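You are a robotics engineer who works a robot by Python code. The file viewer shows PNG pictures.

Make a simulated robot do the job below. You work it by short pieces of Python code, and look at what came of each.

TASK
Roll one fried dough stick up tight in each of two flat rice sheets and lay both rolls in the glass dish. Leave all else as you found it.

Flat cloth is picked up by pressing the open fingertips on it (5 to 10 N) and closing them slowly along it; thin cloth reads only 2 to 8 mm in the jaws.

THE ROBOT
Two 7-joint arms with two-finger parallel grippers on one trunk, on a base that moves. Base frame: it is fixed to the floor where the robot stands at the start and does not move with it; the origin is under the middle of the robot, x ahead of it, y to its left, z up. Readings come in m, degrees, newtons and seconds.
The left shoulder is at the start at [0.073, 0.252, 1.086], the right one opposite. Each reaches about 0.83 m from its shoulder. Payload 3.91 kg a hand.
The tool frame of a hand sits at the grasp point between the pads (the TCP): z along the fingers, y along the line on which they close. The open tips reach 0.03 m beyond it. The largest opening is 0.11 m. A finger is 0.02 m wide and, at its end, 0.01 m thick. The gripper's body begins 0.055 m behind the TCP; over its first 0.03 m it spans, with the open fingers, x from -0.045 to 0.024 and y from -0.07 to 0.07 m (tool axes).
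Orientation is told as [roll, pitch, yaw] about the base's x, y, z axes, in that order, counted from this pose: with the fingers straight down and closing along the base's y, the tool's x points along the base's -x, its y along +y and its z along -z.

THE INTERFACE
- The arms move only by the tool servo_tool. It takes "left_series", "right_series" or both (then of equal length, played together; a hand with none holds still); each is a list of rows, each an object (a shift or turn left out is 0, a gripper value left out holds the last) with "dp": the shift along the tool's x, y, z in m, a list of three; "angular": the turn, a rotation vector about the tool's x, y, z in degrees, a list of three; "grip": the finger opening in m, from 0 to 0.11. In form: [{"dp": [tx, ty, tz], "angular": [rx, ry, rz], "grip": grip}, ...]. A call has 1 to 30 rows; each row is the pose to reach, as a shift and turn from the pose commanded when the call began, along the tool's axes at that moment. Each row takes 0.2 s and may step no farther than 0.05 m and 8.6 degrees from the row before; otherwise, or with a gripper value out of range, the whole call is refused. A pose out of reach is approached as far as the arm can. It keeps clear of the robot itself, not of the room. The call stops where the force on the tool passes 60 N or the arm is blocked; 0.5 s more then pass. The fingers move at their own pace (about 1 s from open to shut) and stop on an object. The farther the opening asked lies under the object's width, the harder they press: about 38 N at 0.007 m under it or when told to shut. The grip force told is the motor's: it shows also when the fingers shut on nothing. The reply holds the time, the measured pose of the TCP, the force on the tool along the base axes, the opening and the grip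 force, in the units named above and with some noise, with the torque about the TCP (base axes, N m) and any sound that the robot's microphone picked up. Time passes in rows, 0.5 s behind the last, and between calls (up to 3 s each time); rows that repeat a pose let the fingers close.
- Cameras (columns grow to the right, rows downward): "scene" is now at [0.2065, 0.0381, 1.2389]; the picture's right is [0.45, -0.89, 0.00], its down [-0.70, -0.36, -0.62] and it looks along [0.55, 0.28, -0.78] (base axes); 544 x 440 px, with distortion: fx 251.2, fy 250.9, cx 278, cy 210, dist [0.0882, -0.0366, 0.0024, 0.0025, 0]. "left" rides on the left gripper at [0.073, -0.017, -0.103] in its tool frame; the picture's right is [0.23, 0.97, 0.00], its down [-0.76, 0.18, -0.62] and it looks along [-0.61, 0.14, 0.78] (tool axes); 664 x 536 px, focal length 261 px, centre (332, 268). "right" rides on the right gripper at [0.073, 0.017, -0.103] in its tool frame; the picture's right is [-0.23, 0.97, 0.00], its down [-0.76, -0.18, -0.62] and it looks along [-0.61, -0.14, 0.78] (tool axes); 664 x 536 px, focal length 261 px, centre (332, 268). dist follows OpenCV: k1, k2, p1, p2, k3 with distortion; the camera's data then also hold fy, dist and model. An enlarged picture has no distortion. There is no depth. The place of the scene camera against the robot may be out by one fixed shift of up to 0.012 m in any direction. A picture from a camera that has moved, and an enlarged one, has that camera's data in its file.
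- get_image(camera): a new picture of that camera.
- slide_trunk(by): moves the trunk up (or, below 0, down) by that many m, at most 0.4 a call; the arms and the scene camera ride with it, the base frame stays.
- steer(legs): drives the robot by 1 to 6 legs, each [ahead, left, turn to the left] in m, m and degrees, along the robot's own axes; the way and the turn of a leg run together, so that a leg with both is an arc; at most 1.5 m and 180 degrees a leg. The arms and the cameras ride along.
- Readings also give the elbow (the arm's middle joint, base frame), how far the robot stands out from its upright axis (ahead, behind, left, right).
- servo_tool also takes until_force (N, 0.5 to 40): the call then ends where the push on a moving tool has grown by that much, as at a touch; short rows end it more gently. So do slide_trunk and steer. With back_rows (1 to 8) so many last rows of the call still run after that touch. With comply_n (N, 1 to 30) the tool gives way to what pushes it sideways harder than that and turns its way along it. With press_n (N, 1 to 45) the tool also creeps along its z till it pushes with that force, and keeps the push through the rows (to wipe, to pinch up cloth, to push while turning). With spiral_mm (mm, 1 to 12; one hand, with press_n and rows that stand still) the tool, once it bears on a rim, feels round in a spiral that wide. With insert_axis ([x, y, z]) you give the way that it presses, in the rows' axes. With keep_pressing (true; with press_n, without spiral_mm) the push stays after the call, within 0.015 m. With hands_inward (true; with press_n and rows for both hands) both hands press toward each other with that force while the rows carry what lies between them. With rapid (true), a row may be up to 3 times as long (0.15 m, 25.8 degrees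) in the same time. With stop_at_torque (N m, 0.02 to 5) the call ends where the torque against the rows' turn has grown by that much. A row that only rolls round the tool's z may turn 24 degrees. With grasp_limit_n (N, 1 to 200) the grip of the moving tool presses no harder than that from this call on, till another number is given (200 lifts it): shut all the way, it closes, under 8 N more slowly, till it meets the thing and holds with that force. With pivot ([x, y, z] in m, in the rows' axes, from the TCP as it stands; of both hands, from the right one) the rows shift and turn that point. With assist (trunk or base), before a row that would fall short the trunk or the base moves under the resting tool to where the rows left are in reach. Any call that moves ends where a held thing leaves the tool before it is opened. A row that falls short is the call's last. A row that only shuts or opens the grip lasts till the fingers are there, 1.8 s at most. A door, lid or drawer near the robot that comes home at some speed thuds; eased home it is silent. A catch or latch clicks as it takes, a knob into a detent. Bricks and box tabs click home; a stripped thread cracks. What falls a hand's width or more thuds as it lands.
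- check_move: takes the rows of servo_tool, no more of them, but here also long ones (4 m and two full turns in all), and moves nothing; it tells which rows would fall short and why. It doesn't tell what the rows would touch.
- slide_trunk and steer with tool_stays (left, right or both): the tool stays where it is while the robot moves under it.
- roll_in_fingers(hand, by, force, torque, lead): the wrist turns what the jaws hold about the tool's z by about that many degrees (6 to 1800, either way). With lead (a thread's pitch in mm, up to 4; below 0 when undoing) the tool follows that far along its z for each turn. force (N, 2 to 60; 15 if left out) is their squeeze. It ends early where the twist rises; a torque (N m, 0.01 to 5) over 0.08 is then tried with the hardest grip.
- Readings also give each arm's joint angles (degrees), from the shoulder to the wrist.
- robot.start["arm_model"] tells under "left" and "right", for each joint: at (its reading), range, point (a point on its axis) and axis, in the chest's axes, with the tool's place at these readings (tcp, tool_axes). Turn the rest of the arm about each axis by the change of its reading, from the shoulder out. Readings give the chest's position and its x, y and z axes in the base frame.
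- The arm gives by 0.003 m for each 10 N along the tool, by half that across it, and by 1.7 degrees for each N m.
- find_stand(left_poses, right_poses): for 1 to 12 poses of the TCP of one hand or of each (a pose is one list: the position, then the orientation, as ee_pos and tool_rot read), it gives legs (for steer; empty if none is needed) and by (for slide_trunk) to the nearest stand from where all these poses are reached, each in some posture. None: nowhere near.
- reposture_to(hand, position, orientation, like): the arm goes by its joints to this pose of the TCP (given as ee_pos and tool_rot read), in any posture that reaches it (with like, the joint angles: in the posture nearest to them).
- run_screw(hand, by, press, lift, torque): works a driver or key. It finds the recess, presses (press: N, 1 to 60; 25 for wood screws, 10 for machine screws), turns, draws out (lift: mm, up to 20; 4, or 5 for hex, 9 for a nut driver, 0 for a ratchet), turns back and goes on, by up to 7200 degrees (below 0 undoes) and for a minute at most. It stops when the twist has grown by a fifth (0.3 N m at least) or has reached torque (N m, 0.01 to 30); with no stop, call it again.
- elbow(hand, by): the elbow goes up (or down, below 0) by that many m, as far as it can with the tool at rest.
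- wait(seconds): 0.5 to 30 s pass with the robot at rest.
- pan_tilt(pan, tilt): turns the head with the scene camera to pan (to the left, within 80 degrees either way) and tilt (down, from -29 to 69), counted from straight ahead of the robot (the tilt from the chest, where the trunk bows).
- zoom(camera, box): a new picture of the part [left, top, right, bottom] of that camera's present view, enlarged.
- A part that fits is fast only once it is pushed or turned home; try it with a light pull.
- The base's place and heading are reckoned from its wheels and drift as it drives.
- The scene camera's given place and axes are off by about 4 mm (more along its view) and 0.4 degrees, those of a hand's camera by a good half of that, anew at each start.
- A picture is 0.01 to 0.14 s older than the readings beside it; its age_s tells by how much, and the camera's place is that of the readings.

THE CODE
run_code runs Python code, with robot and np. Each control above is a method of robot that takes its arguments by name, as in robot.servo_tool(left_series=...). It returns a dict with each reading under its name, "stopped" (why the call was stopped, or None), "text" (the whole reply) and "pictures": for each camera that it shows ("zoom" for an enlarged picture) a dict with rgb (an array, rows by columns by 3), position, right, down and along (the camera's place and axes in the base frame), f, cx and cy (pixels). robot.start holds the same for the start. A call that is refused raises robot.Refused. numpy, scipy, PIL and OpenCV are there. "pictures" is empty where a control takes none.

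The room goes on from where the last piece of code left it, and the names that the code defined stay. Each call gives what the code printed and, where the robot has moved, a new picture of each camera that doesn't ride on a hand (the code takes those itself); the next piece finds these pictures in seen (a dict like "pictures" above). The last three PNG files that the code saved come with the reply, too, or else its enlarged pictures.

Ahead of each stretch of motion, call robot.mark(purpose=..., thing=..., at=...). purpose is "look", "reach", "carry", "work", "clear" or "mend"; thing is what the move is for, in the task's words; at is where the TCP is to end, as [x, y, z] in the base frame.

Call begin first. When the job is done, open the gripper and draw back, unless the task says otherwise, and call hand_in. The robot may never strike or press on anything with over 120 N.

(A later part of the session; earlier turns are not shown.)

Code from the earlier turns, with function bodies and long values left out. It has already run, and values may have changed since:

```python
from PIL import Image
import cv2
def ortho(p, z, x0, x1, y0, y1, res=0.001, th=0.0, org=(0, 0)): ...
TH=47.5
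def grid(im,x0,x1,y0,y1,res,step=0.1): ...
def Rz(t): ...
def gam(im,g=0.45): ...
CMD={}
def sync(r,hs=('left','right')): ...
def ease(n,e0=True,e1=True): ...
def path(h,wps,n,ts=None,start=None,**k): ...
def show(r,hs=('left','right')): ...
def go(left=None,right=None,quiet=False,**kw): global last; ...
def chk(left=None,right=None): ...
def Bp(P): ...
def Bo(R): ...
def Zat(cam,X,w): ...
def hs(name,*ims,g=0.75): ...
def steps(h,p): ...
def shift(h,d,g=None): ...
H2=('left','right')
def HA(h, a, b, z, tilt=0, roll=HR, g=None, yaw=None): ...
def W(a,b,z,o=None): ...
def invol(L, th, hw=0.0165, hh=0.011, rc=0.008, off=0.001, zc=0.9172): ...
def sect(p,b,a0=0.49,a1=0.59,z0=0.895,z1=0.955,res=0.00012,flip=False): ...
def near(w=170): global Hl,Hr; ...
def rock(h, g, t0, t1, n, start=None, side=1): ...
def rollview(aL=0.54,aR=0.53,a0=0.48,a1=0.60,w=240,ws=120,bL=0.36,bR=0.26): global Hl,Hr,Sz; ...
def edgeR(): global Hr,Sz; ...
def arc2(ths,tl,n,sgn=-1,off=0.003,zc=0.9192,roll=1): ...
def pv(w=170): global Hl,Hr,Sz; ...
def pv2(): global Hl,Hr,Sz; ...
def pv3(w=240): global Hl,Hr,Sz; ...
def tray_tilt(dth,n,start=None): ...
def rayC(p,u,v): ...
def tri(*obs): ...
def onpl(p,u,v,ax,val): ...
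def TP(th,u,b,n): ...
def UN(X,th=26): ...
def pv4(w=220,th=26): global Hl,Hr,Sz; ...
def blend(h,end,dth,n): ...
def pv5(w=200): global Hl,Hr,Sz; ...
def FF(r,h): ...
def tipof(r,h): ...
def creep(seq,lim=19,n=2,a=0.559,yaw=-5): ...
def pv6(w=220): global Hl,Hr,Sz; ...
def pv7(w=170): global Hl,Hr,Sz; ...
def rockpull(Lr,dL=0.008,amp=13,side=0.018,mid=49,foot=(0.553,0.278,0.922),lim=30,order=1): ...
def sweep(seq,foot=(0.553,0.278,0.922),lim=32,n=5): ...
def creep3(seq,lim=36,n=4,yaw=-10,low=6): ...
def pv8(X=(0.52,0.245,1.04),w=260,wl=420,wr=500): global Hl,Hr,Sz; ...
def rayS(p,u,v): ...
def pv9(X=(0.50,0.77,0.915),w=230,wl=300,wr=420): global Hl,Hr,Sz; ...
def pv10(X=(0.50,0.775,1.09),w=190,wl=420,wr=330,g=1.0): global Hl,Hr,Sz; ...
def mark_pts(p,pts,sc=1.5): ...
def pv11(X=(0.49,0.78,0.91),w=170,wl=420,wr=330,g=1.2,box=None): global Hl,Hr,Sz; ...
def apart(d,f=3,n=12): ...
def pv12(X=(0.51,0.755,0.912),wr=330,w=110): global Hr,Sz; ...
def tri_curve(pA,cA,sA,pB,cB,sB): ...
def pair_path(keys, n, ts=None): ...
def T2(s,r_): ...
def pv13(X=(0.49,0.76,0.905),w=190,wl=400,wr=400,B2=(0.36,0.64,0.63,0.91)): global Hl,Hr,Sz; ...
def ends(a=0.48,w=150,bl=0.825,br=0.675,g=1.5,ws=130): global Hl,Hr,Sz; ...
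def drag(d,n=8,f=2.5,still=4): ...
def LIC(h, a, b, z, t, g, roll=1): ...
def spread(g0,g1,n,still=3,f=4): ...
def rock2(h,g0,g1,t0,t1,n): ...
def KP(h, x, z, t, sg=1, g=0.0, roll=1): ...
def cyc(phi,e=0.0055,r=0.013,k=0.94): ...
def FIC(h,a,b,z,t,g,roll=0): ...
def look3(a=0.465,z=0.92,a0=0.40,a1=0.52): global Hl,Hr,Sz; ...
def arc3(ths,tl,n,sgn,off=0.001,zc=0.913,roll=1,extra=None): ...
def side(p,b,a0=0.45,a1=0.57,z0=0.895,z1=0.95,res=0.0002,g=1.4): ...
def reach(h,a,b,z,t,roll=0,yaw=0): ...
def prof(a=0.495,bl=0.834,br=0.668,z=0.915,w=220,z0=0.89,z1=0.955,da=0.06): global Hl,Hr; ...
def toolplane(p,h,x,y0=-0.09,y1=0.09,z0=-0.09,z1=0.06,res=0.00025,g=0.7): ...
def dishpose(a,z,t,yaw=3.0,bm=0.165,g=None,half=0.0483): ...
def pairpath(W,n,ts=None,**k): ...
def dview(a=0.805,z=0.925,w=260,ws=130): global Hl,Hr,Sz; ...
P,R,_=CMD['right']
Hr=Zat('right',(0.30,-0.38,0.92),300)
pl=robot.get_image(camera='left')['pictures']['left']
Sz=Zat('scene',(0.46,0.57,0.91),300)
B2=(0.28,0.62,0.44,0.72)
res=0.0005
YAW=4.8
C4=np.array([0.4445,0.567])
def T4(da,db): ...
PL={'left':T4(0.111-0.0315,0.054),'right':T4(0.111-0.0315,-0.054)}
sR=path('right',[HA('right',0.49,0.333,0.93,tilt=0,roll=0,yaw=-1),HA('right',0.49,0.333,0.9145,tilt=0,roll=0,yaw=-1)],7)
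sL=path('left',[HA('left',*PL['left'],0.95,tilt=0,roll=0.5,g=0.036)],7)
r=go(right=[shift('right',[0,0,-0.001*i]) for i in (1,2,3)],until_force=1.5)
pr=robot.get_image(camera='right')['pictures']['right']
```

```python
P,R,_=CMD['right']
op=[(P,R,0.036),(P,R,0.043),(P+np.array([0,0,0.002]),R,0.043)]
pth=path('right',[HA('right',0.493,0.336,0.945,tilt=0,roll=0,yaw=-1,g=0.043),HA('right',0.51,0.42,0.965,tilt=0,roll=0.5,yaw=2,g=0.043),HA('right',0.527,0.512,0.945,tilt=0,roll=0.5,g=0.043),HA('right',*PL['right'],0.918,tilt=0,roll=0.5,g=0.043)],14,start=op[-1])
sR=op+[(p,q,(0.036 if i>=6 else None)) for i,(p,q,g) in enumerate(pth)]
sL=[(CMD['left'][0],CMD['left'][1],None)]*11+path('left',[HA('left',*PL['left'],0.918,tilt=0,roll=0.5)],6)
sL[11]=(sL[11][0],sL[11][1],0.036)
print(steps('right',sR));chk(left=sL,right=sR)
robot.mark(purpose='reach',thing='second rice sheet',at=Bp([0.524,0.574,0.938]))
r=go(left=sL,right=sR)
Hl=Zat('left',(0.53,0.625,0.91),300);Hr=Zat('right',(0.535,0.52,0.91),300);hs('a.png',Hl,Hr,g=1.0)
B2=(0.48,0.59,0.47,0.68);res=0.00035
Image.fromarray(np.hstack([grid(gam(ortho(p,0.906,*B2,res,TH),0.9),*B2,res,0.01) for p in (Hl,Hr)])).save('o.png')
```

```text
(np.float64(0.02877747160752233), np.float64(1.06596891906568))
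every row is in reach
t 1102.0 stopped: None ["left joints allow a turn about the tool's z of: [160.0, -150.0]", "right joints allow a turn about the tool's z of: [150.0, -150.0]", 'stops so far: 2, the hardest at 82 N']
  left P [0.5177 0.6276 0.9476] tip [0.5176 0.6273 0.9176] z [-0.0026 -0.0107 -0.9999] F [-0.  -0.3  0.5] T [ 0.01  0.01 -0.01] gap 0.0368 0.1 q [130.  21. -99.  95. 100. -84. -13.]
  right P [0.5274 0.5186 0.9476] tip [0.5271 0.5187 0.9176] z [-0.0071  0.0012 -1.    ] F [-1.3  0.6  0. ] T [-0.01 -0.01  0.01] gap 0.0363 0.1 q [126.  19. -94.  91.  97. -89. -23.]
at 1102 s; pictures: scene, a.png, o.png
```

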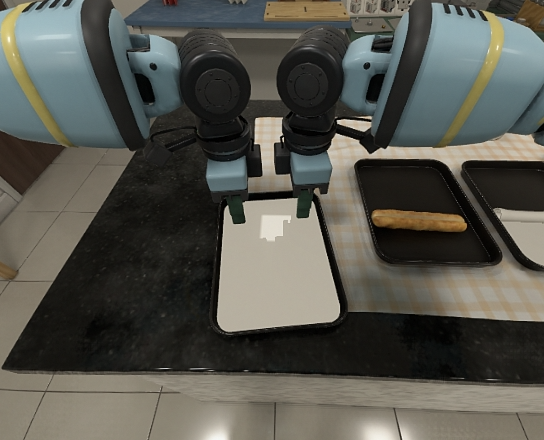

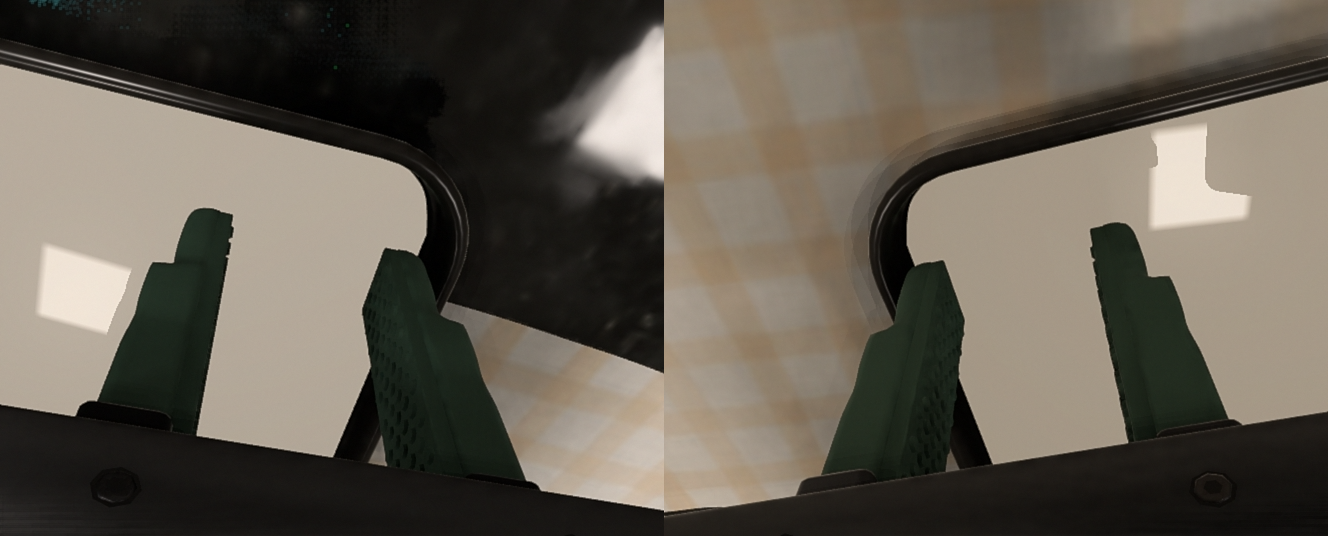

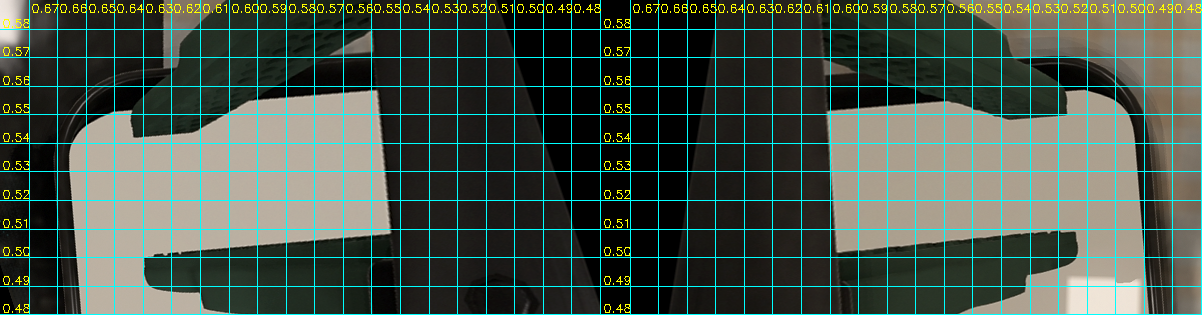

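```python
robot.mark(purpose='work',thing='pinch up the second rice sheet',at=Bp([0.515,0.574,0.936]))
dz=[0.002,0.004,0.0055,0.0065]+[0.0065+0.0006*i for i in range(1,13)]
r=go(left=[shift('left',[0,0,-d]) for d in dz],right=[shift('right',[0,0,-d]) for d in dz],until_force=2.2)
print([CMD[h][0] for h in H2])
```

```text
t 1106.0 stopped: stopped in row 16 (right hand): the force on the tool changed by as much as was asked; the commanded pose now lies on the row's line, as far along as the tool got ["left joints allow a turn about the tool's z of: [160.0, -150.0]", "right joints allow a turn about the tool's z of: [220.0, -150.0]", 'stops so far: 2, the hardest at 82 N', "stopped in row 16 (right hand): the force on the tool changed by as much as was asked; the commanded pose now lies on the row's line, as far along as the tool got"]
  left P [0.518  0.6282 0.9349] tip [0.518  0.6279 0.9049] z [-0.001  -0.0088 -1.    ] F [-0.  -0.3  0.2] T [-0.01 -0.01  0.  ] gap 0.0385 0.0 q [ 129.   21. -100.   95.   99.  -83.  -13.]
  right P [0.5291 0.5201 0.9348] tip [0.529  0.5201 0.9048] z [-0.0052 -0.0004 -1.    ] F [0.3 0.4 0.6] T [ 0.02 -0.01  0.01] gap 0.0363 0.0 q [125.  19. -94.  91.  95. -88. -23.]
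[array([0.518 , 0.6282, 0.9349]), array([0.5291, 0.5201, 0.9348])]
at 1106 s; pictures: scene
```

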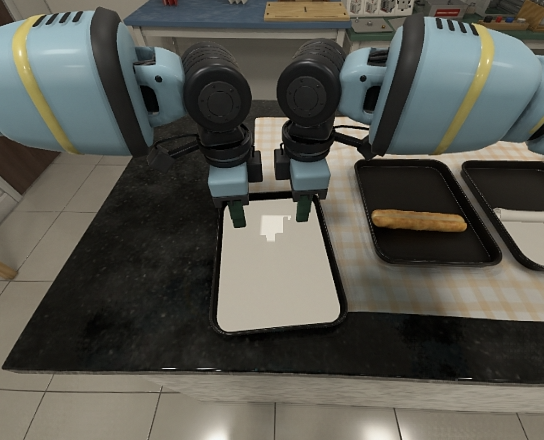

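```python
def prow(h,g0,n,still=5,dirn=-1,frac=0.5,tail=3):
    P,R,_=CMD[h];u=Rz(YAW)@np.array([1.,0,0]);out=[(P,R,None)]*still
    for i in range(1,n+1):
        g=g0*(1-i/n);out.append((P+dirn*u*frac*(g0-max(g,0.004)),R,max(g,0.0)))
    return out+[out[-1]]*tail
r=go(left=prow('left',0.0385,10),right=prow('right',0.0363,10),press_n=4.5,grasp_limit_n=15)
Hl=Zat('left',(0.52,0.625,0.91),300);Hr=Zat('right',(0.525,0.52,0.91),300);hs('a.png',Hl,Hr,g=1.0)
Sz=Zat('scene',(0.46,0.57,0.91),220);hs('b.png',cv2.resize(Sz['rgb'],None,fx=1.6,fy=1.6,interpolation=cv2.INTER_CUBIC),g=1.0)
```

```text
t 1114.5 stopped: None ["left joints allow a turn about the tool's z of: [160.0, -150.0]", "right joints allow a turn about the tool's z of: [190.0, -150.0]", 'stops so far: 2, the hardest at 82 N']
  left P [0.5016 0.6261 0.9359] tip [0.5016 0.6258 0.9059] z [ 0.0011 -0.0122 -0.9999] F [1.  1.1 4.2] T [ 0.05 -0.01  0.01] gap 0.0 3.2 q [129.  22. -99.  99.  98. -83.  -9.]
  right P [0.5125 0.5184 0.9357] tip [0.5125 0.5186 0.9057] z [-0.0004  0.0052 -1.    ] F [ 0.6 -0.3  3.3] T [-0.01  0.01 -0.01] gap 0.0025 16.5 q [125.  21. -94.  96.  95. -88. -20.]
at 1115 s; pictures: scene, a.png, b.png
```

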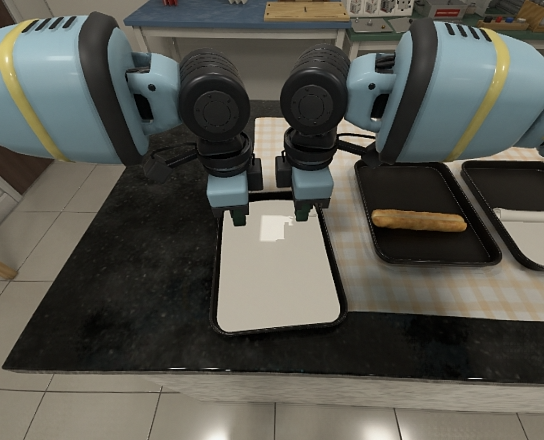

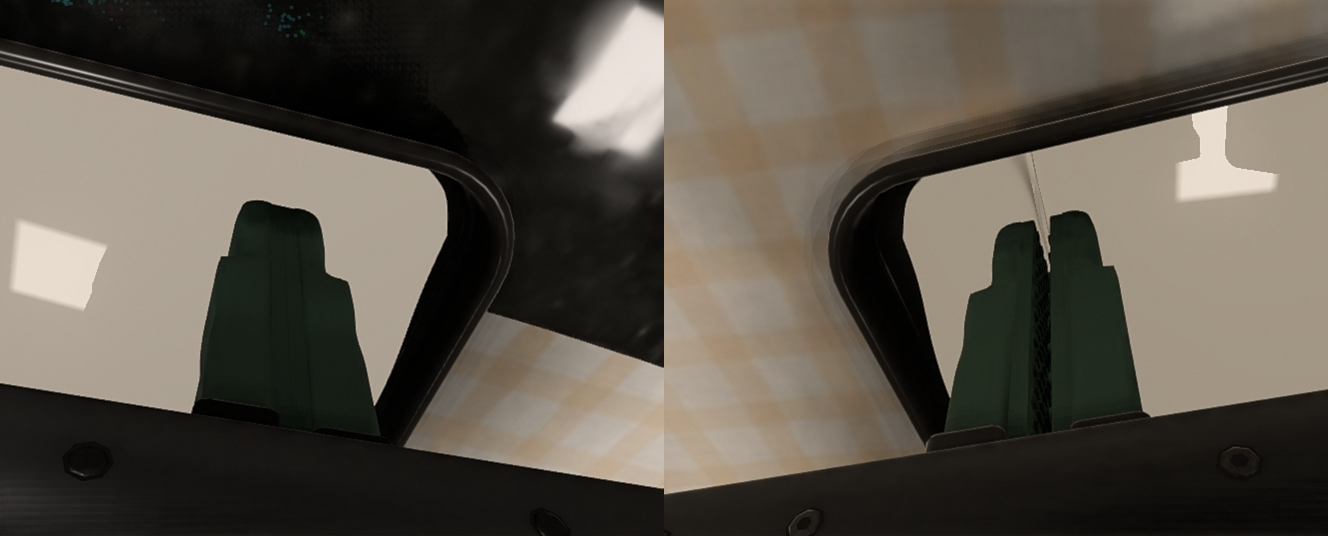

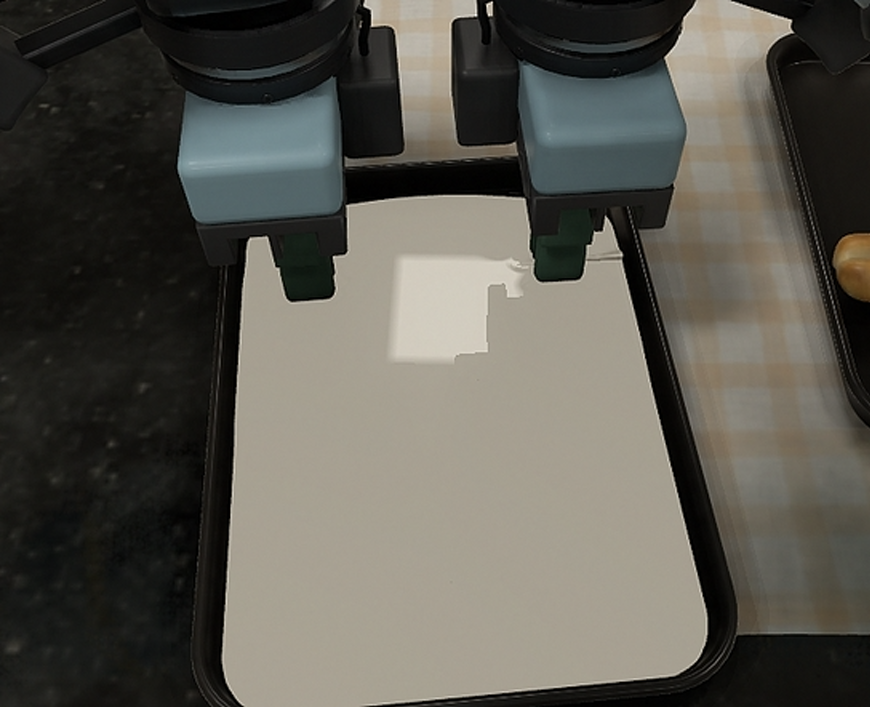

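```python
CMD['right']=(CMD['right'][0],CMD['right'][1],0.0)
sR=[shift('right',[0,0,d]) for d in (0.001,0.002,0.003,0.005,0.007,0.009,0.011,0.012,0.012)]
sL=[shift('left',[da,0,d],g) for da,d,g in ((0,0.002,None),(0,0.005,None),(0,0.009,0.010),(0,0.013,0.02),(0.001,0.016,0.03),(0.002,0.017,0.036),(0.002,0.017,0.036),(0.002,0.017,0.036),(0.002,0.017,0.036))]
robot.mark(purpose='mend',thing='left pinch on the second rice sheet',at=Bp([0.503,0.626,0.953]))
r=go(left=sL,right=sR)
def tv(aL=0.52,aR=0.525,w=320,ws=220):
    global Hl,Hr,Sz
    Hl=Zat('left',(aL,0.625,0.91),w);Hr=Zat('right',(aR,0.52,0.91),w);hs('a.png',Hl,Hr,g=1.2)
    Sz=Zat('scene',(0.46,0.57,0.91),ws);hs('b.png',cv2.resize(Sz['rgb'],None,fx=1.6,fy=1.6,interpolation=cv2.INTER_CUBIC),g=1.2)
tv()
```

```text
t 1116.5 stopped: None ["left joints allow a turn about the tool's z of: [160.0, -140.0]", "right joints allow a turn about the tool's z of: [190.0, -150.0]", 'stops so far: 2, the hardest at 82 N']
  left P [0.5029 0.6264 0.9516] tip [0.5029 0.6261 0.9216] z [ 0.0011 -0.0122 -0.9999] F [ 0.3 -0.   0.1] T [ 0.04 -0.01 -0.01] gap 0.0363 0.1 q [130.  22. -98.  98. 100. -84. -10.]
  right P [0.5134 0.5176 0.9443] tip [0.5134 0.5178 0.9143] z [-0.0004  0.0052 -1.    ] F [0.7 0.7 0.3] T [-0.01 -0.01 -0.02] gap 0.0025 16.3 q [125.  21. -93.  96.  96. -88. -20.]
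at 1117 s; pictures: scene, a.png, b.png
```

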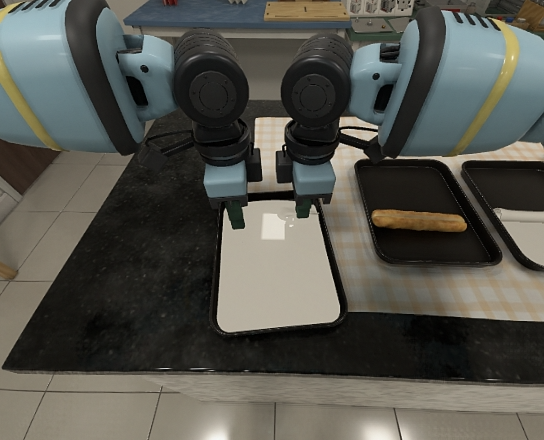

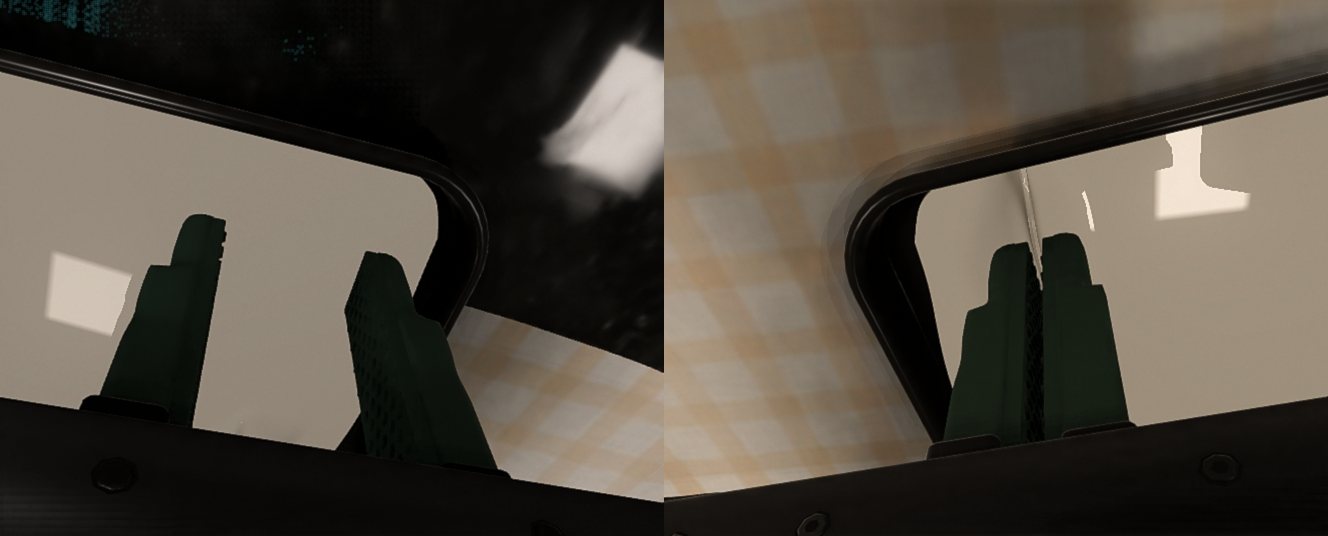

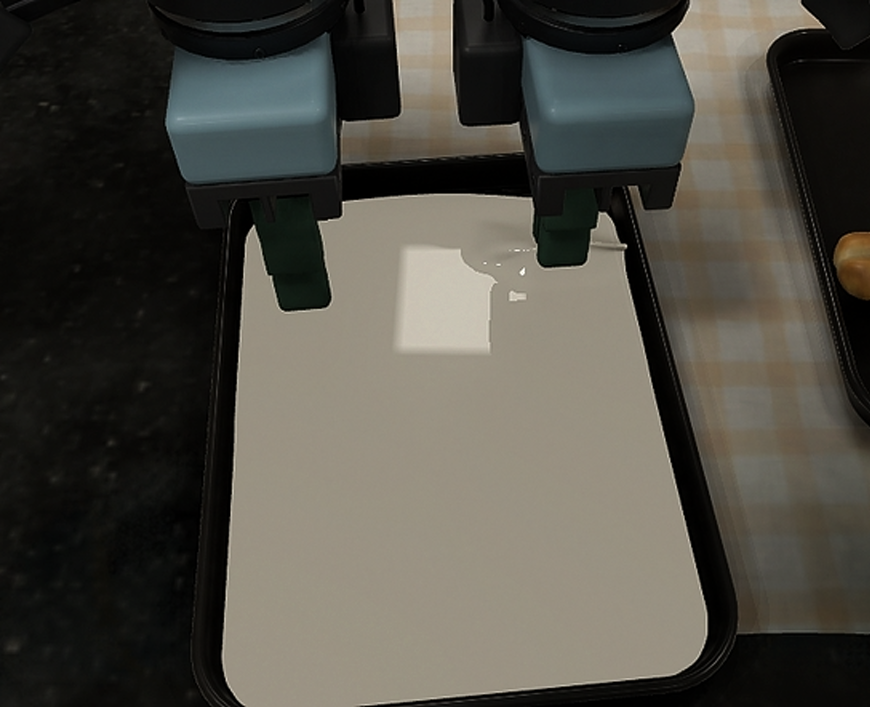

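```python
B2=(0.48,0.59,0.47,0.68);res=0.00025
Sz=Zat('scene',(0.53,0.575,0.91),130)
Image.fromarray(np.vstack([np.hstack([grid(gam(ortho(p,0.9055,*B2,res,TH),0.55),*B2,res,0.01) for p in (Hl,Hr)]),np.hstack([grid(gam(ortho(p,z,*B2,res,TH),0.55),*B2,res,0.01) for p,z in ((Sz,0.9055),(Hl,0.919))])])).save('o.png')
```

```text
at 1117 s; pictures: o.png
```

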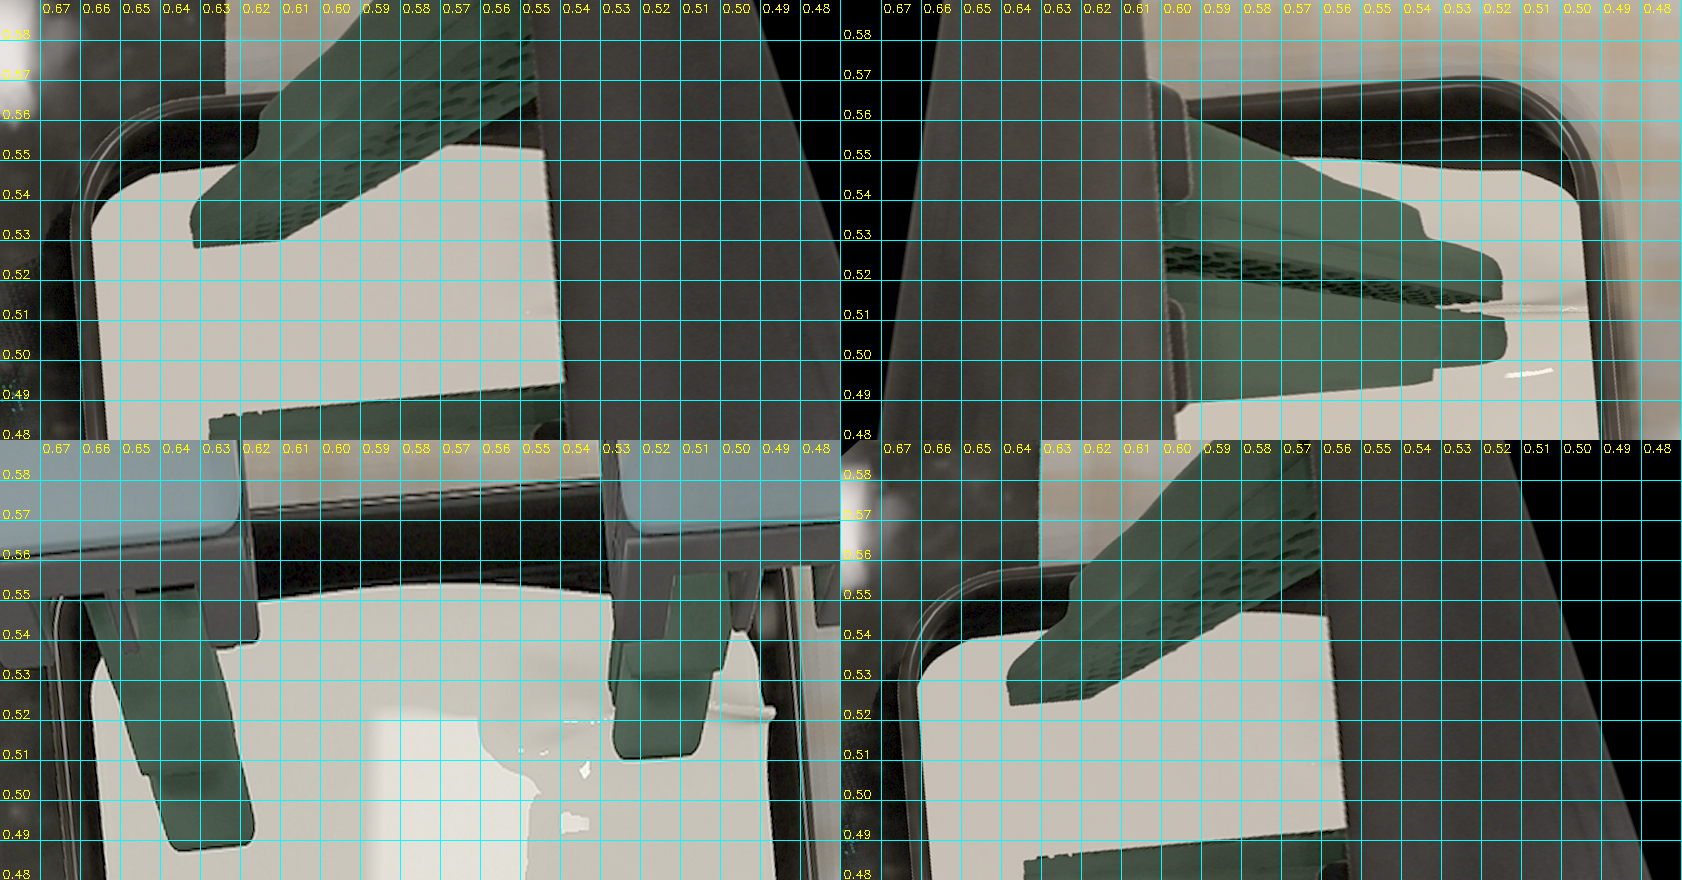

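```python
sR=path('right',[shift('right',[-0.016,-0.0005,0.018])],8)
sL=path('left',[FIC('left',0.5335,0.628,0.914,3.3,0.024,roll=0.3),FIC('left',0.5340,0.628,0.9085,3.3,0.024,roll=0.3)],8)
sL=[(p,q,0.024) for p,q,g in sL]
chk(left=sL,right=sR)
r=go(left=sL,right=sR)
tv()
Image.fromarray(np.hstack([grid(gam(ortho(p,0.9055,*B2,res,TH),0.55),*B2,res,0.01) for p in (Hl,Hr)])).save('o.png')
```

```text
every row is in reach
t 1118.5 stopped: None ["left joints allow a turn about the tool's z of: [150.0, -210.0]", "right joints allow a turn about the tool's z of: [160.0, -140.0]", 'stops so far: 2, the hardest at 82 N']
  left P [0.5232 0.6289 0.9361] tip [0.5215 0.6285 0.9061] z [-0.055  -0.0131 -0.9984] F [-0.6  0.2  0.2] T [-0.02  0.04 -0.01] gap 0.0243 0.0 q [128.  20. -98.  91. 101. -86. -16.]
  right P [0.4961 0.5174 0.9635] tip [0.4961 0.5175 0.9335] z [-0.0004  0.0052 -1.    ] F [ 0.4  0.1 -1.3] T [0.01 0.01 0.01] gap 0.0025 15.6 q [127.  22. -91.  99.  97. -90. -17.]
at 1119 s; pictures: scene, a.png, b.png, o.png
```

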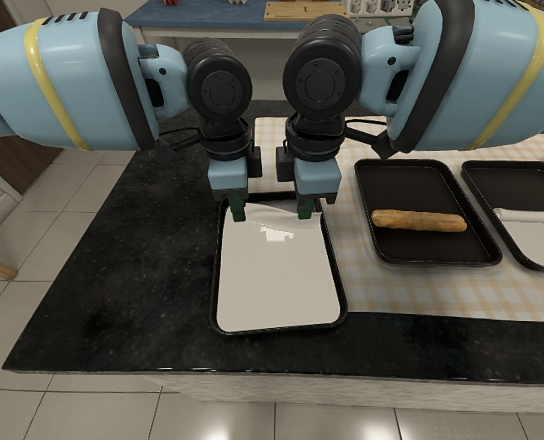

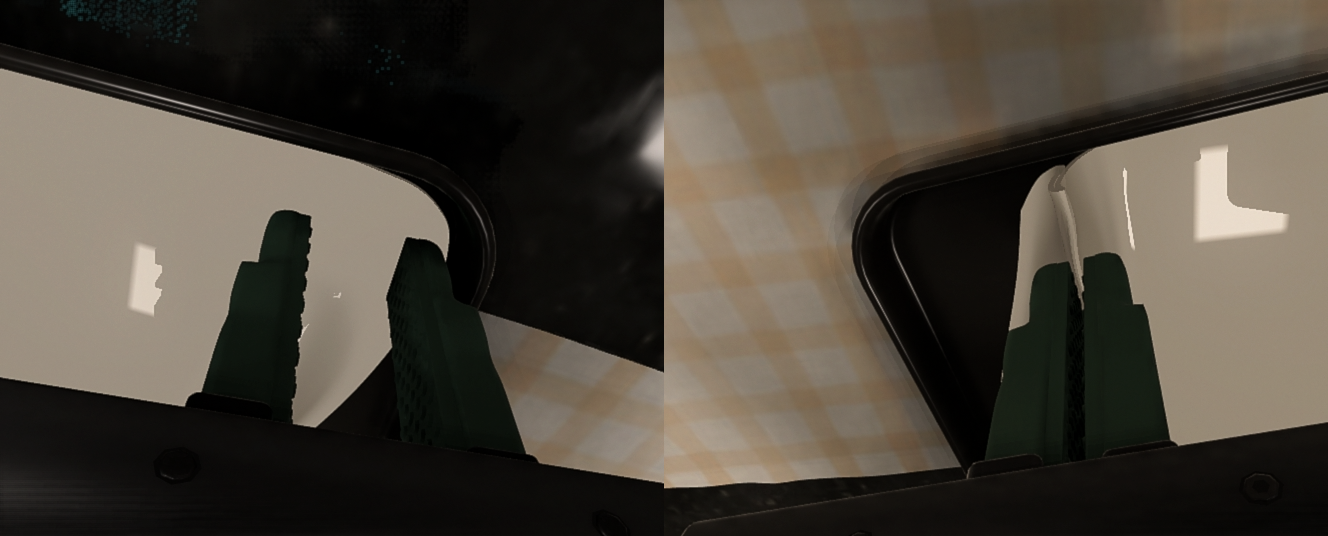

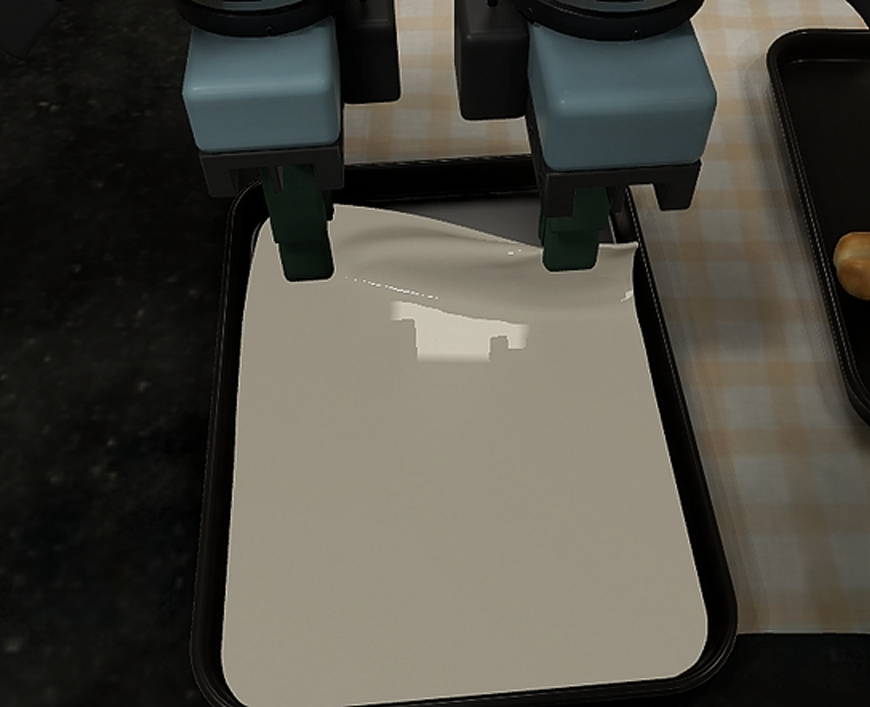

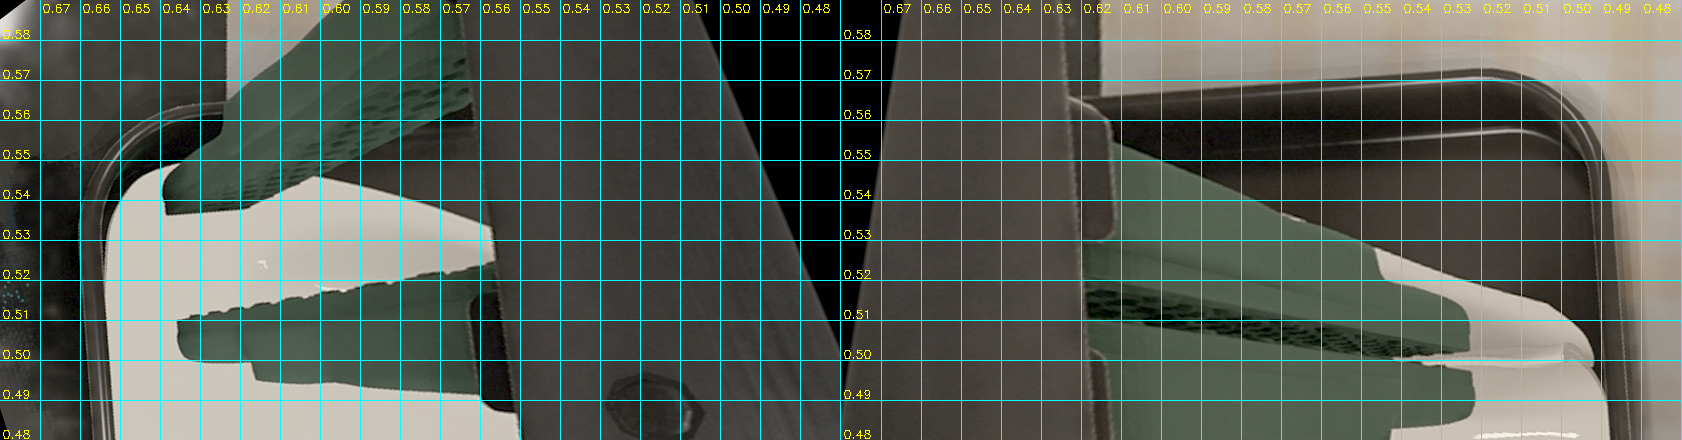

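```python
sync(r,['left']);P,R,_=CMD['left'];u=Rz(YAW)@np.array([1.,0,0])
r=go(left=[(P,R,None)]*5+[(P-0.019*u*s,R,None) for s in ease(8)],press_n=5)
tv()
Image.fromarray(np.hstack([grid(gam(ortho(p,0.9055,*B2,res,TH),0.55),*B2,res,0.01) for p in (Hl,Hr)])).save('o.png')
```

```text
t 1121.6 stopped: None ["left joints allow a turn about the tool's z of: [160.0, -210.0]", 'stops so far: 2, the hardest at 82 N']
  left P [0.5037 0.6263 0.9362] tip [0.502  0.626  0.9063] z [-0.0568 -0.0115 -0.9983] F [ 0.7 -0.7  3.7] T [ 0.   -0.12 -0.03] gap 0.0244 0.2 q [128.  21. -97.  95. 101. -85. -12.]
at 1122 s; pictures: scene, a.png, b.png, o.png
```

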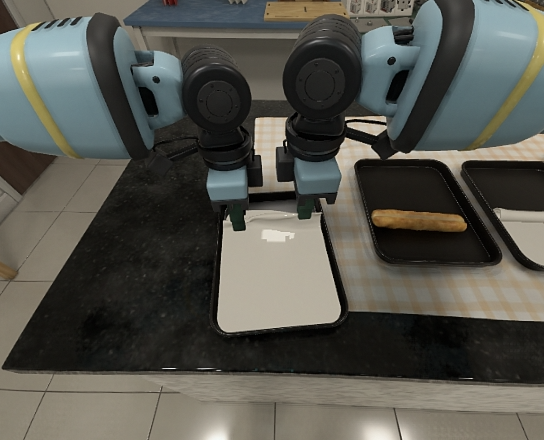

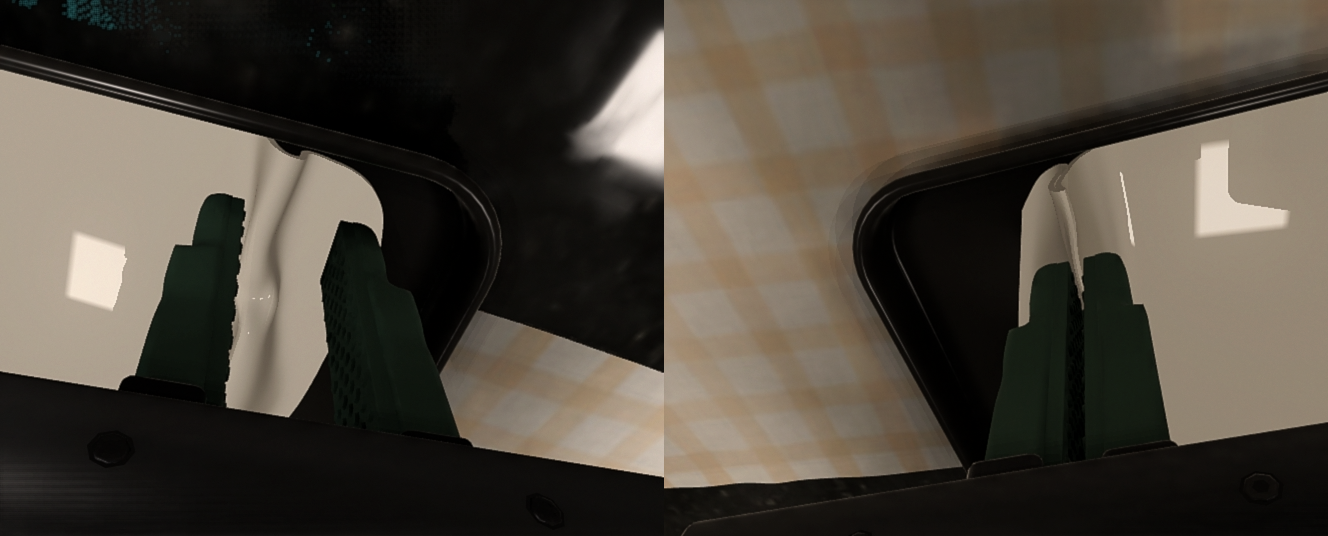

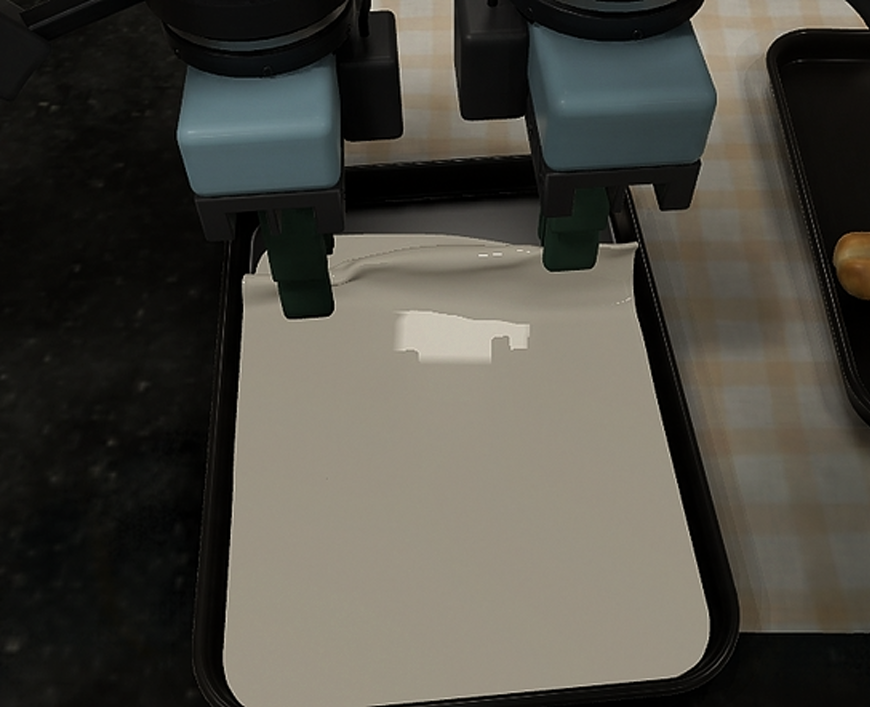

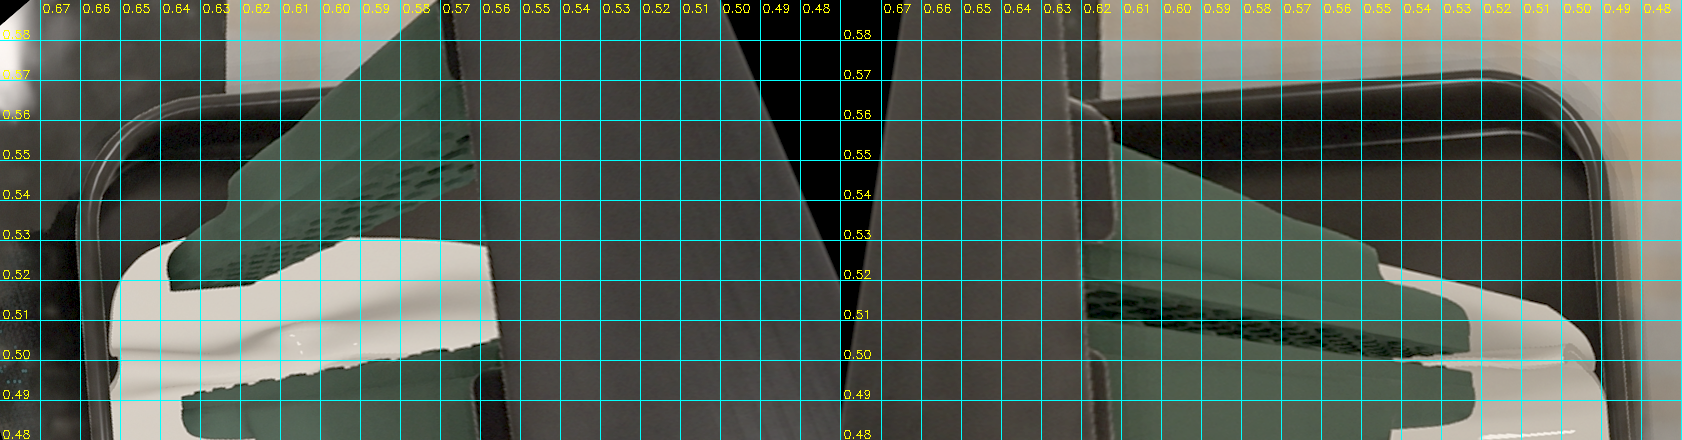

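```python
robot.mark(purpose='work',thing='pinch up the second rice sheet',at=Bp([0.498,0.626,0.936]))
r=go(left=prow('left',0.0244,6,still=1,frac=0.3,tail=2),press_n=4,grasp_limit_n=15)
tv(aL=0.50,aR=0.50)
```

```text
t 1123.6 stopped: None ["left joints allow a turn about the tool's z of: [160.0, -210.0]", 'stops so far: 2, the hardest at 82 N']
  left P [0.4985 0.6253 0.9355] tip [0.4969 0.6249 0.9055] z [-0.0551 -0.0115 -0.9984] F [-0.5 -0.2  4.3] T [-0.02 -0.04  0.  ] gap 0.0033 16.2 q [128.  21. -97.  97. 100. -85. -11.]
at 1124 s; pictures: scene, a.png, b.png
```

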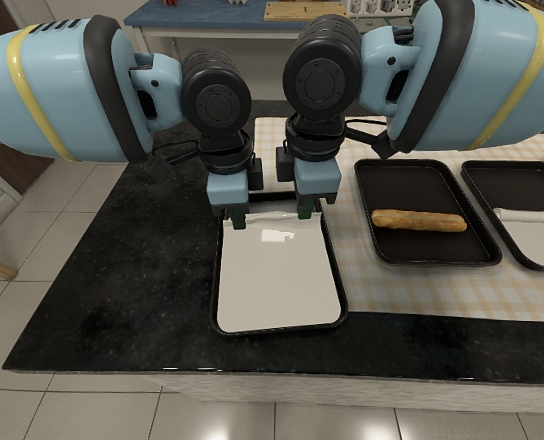

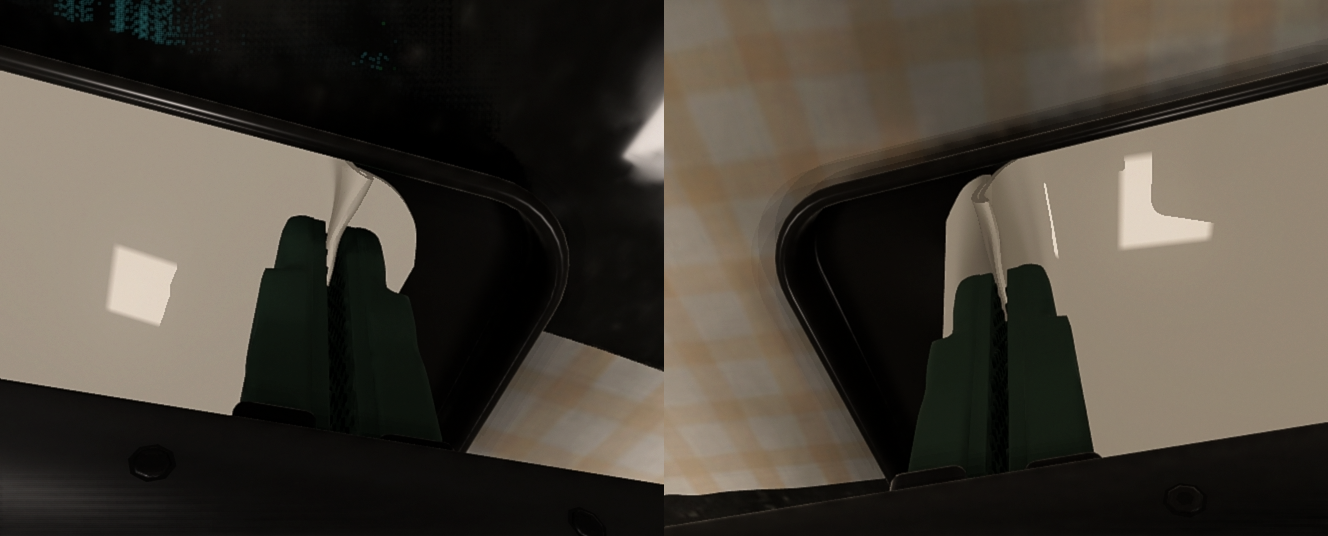

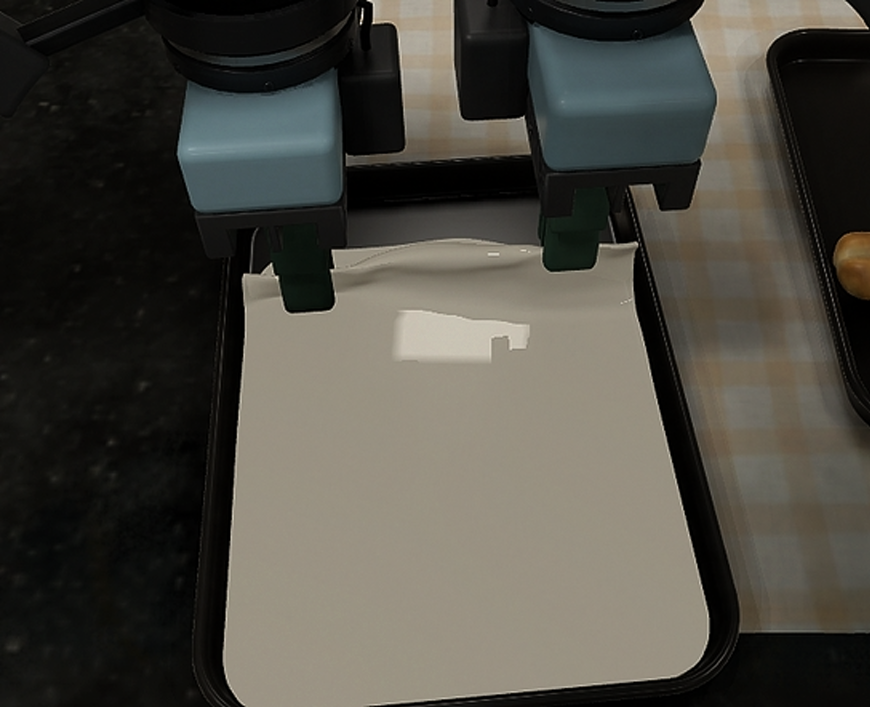

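```python
CMD['left']=(CMD['left'][0],CMD['left'][1],0.0)
robot.mark(purpose='carry',thing='second rice sheet to the bare counter',at=Bp([0.45,0.568,1.005]))
sL=path('left',[HA('left',0.492,0.6245,0.925,tilt=2,roll=0.6),HA('left',0.448,0.621,0.975,tilt=0,roll=0.6)],12)
sR=path('right',[HA('right',0.458,0.5135,0.975,tilt=0,roll=0.6)],12)
chk(left=sL,right=sR)
r=go(left=sL,right=sR,until_force=4)
tv(aL=0.45,aR=0.45,w=500,ws=280)
```

```text
every row is in reach
t 1127.8 stopped: None ["left joints allow a turn about the tool's z of: [170.0, -150.0]", "right joints allow a turn about the tool's z of: [200.0, -160.0]", 'stops so far: 2, the hardest at 82 N']
  left P [0.4484 0.6225 1.0051] tip [0.4481 0.6222 0.9751] z [-0.0097 -0.0096 -0.9999] F [ 0.   0.6 -0.2] T [0.01 0.01 0.01] gap 0.0033 15.6 q [136.  23. -93. 107. 106. -89.  -2.]
  right P [0.4581 0.5123 1.0027] tip [0.4582 0.5125 0.9727] z [ 0.0029  0.0073 -1.    ] F [0.3 0.4 0. ] T [-0.01  0.01  0.01] gap 0.0025 16.3 q [132.  24. -89. 107. 102. -92. -12.]
at 1128 s; pictures: scene, a.png, b.png
```

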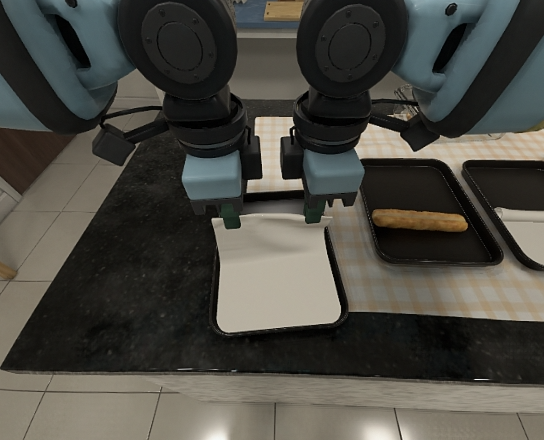

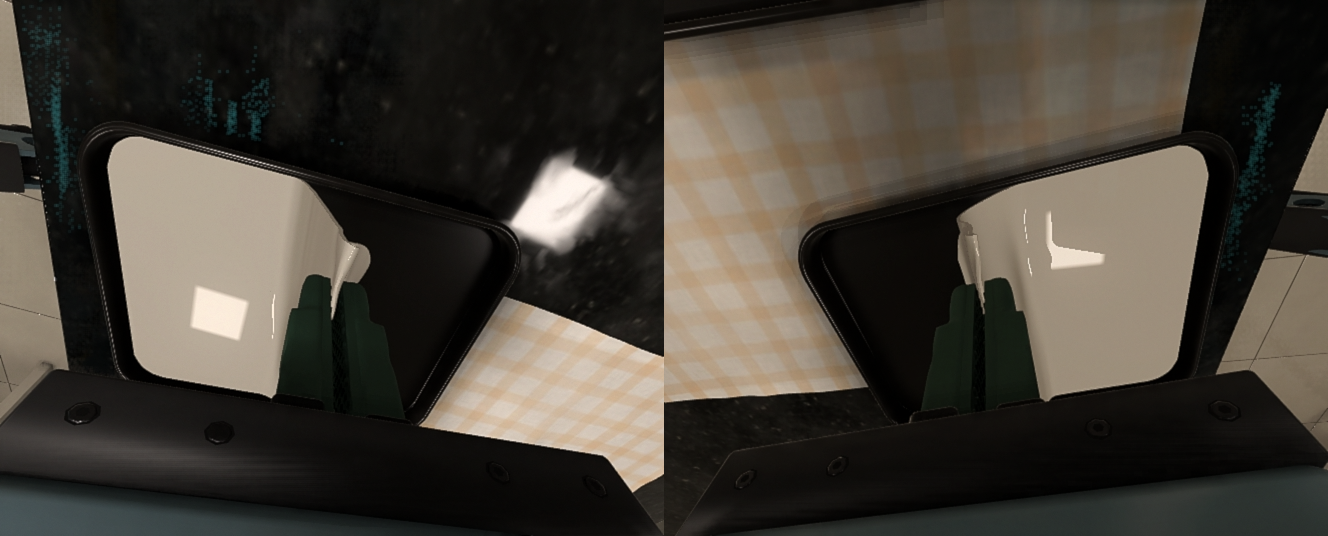

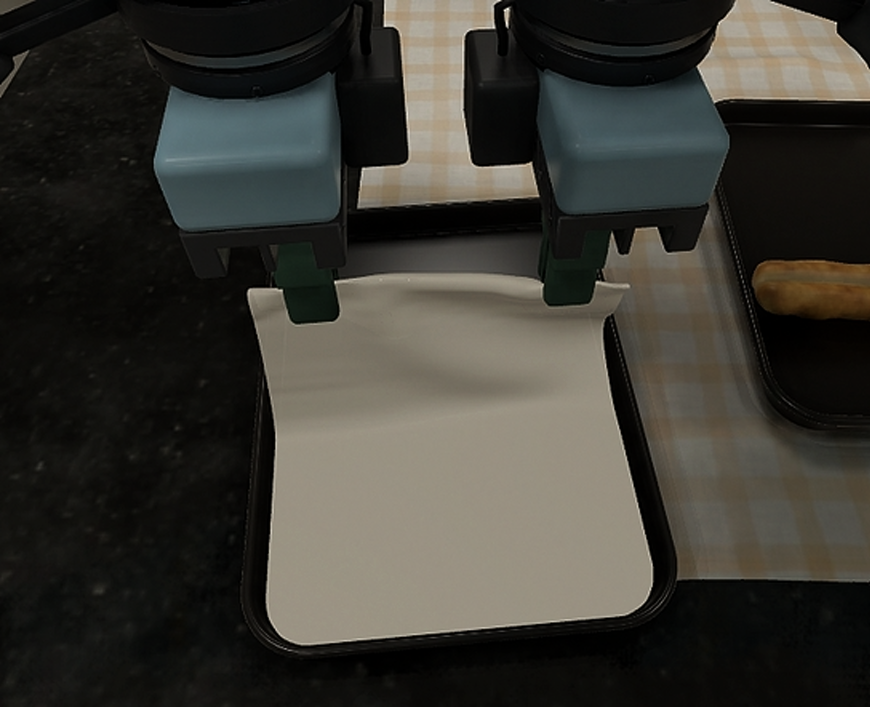

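```python
sL=path('left',[HA('left',0.408,0.618,1.04,tilt=0,roll=0.6),HA('left',0.398,0.617,1.112,tilt=0,roll=0.6)],16)
sR=path('right',[HA('right',0.418,0.5105,1.04,tilt=0,roll=0.6),HA('right',0.408,0.5095,1.114,tilt=0,roll=0.6)],16)
chk(left=sL,right=sR)
r=go(left=sL,right=sR,until_force=3.5)
pl=robot.get_image(camera='left')['pictures']['left'];pr=robot.get_image(camera='right')['pictures']['right'];hs('a.png',pl,pr)
```

```text
every row is in reach
t 1134.7 stopped: None ["left joints allow a turn about the tool's z of: [180.0, -110.0]", "right joints allow a turn about the tool's z of: [150.0, -170.0]", 'stops so far: 2, the hardest at 82 N']
  left P [0.3979 0.617  1.1399] tip [0.3978 0.6167 1.1099] z [-0.0026 -0.0107 -0.9999] F [ 0.1 -0.4  0.3] T [0.03 0.01 0.  ] gap 0.0033 16.4 q [147.  22. -82. 105. 120. -99.   2.]
  right P [0.4089 0.51   1.1414] tip [0.4089 0.5102 1.1114] z [ 0.0029  0.0073 -1.    ] F [0.2 0.4 0. ] T [-0.   -0.01 -0.03] gap 0.0025 15.5 q [ 143.   23.  -78.  105.  118. -104.   -7.]
at 1136 s; pictures: scene, a.png
```

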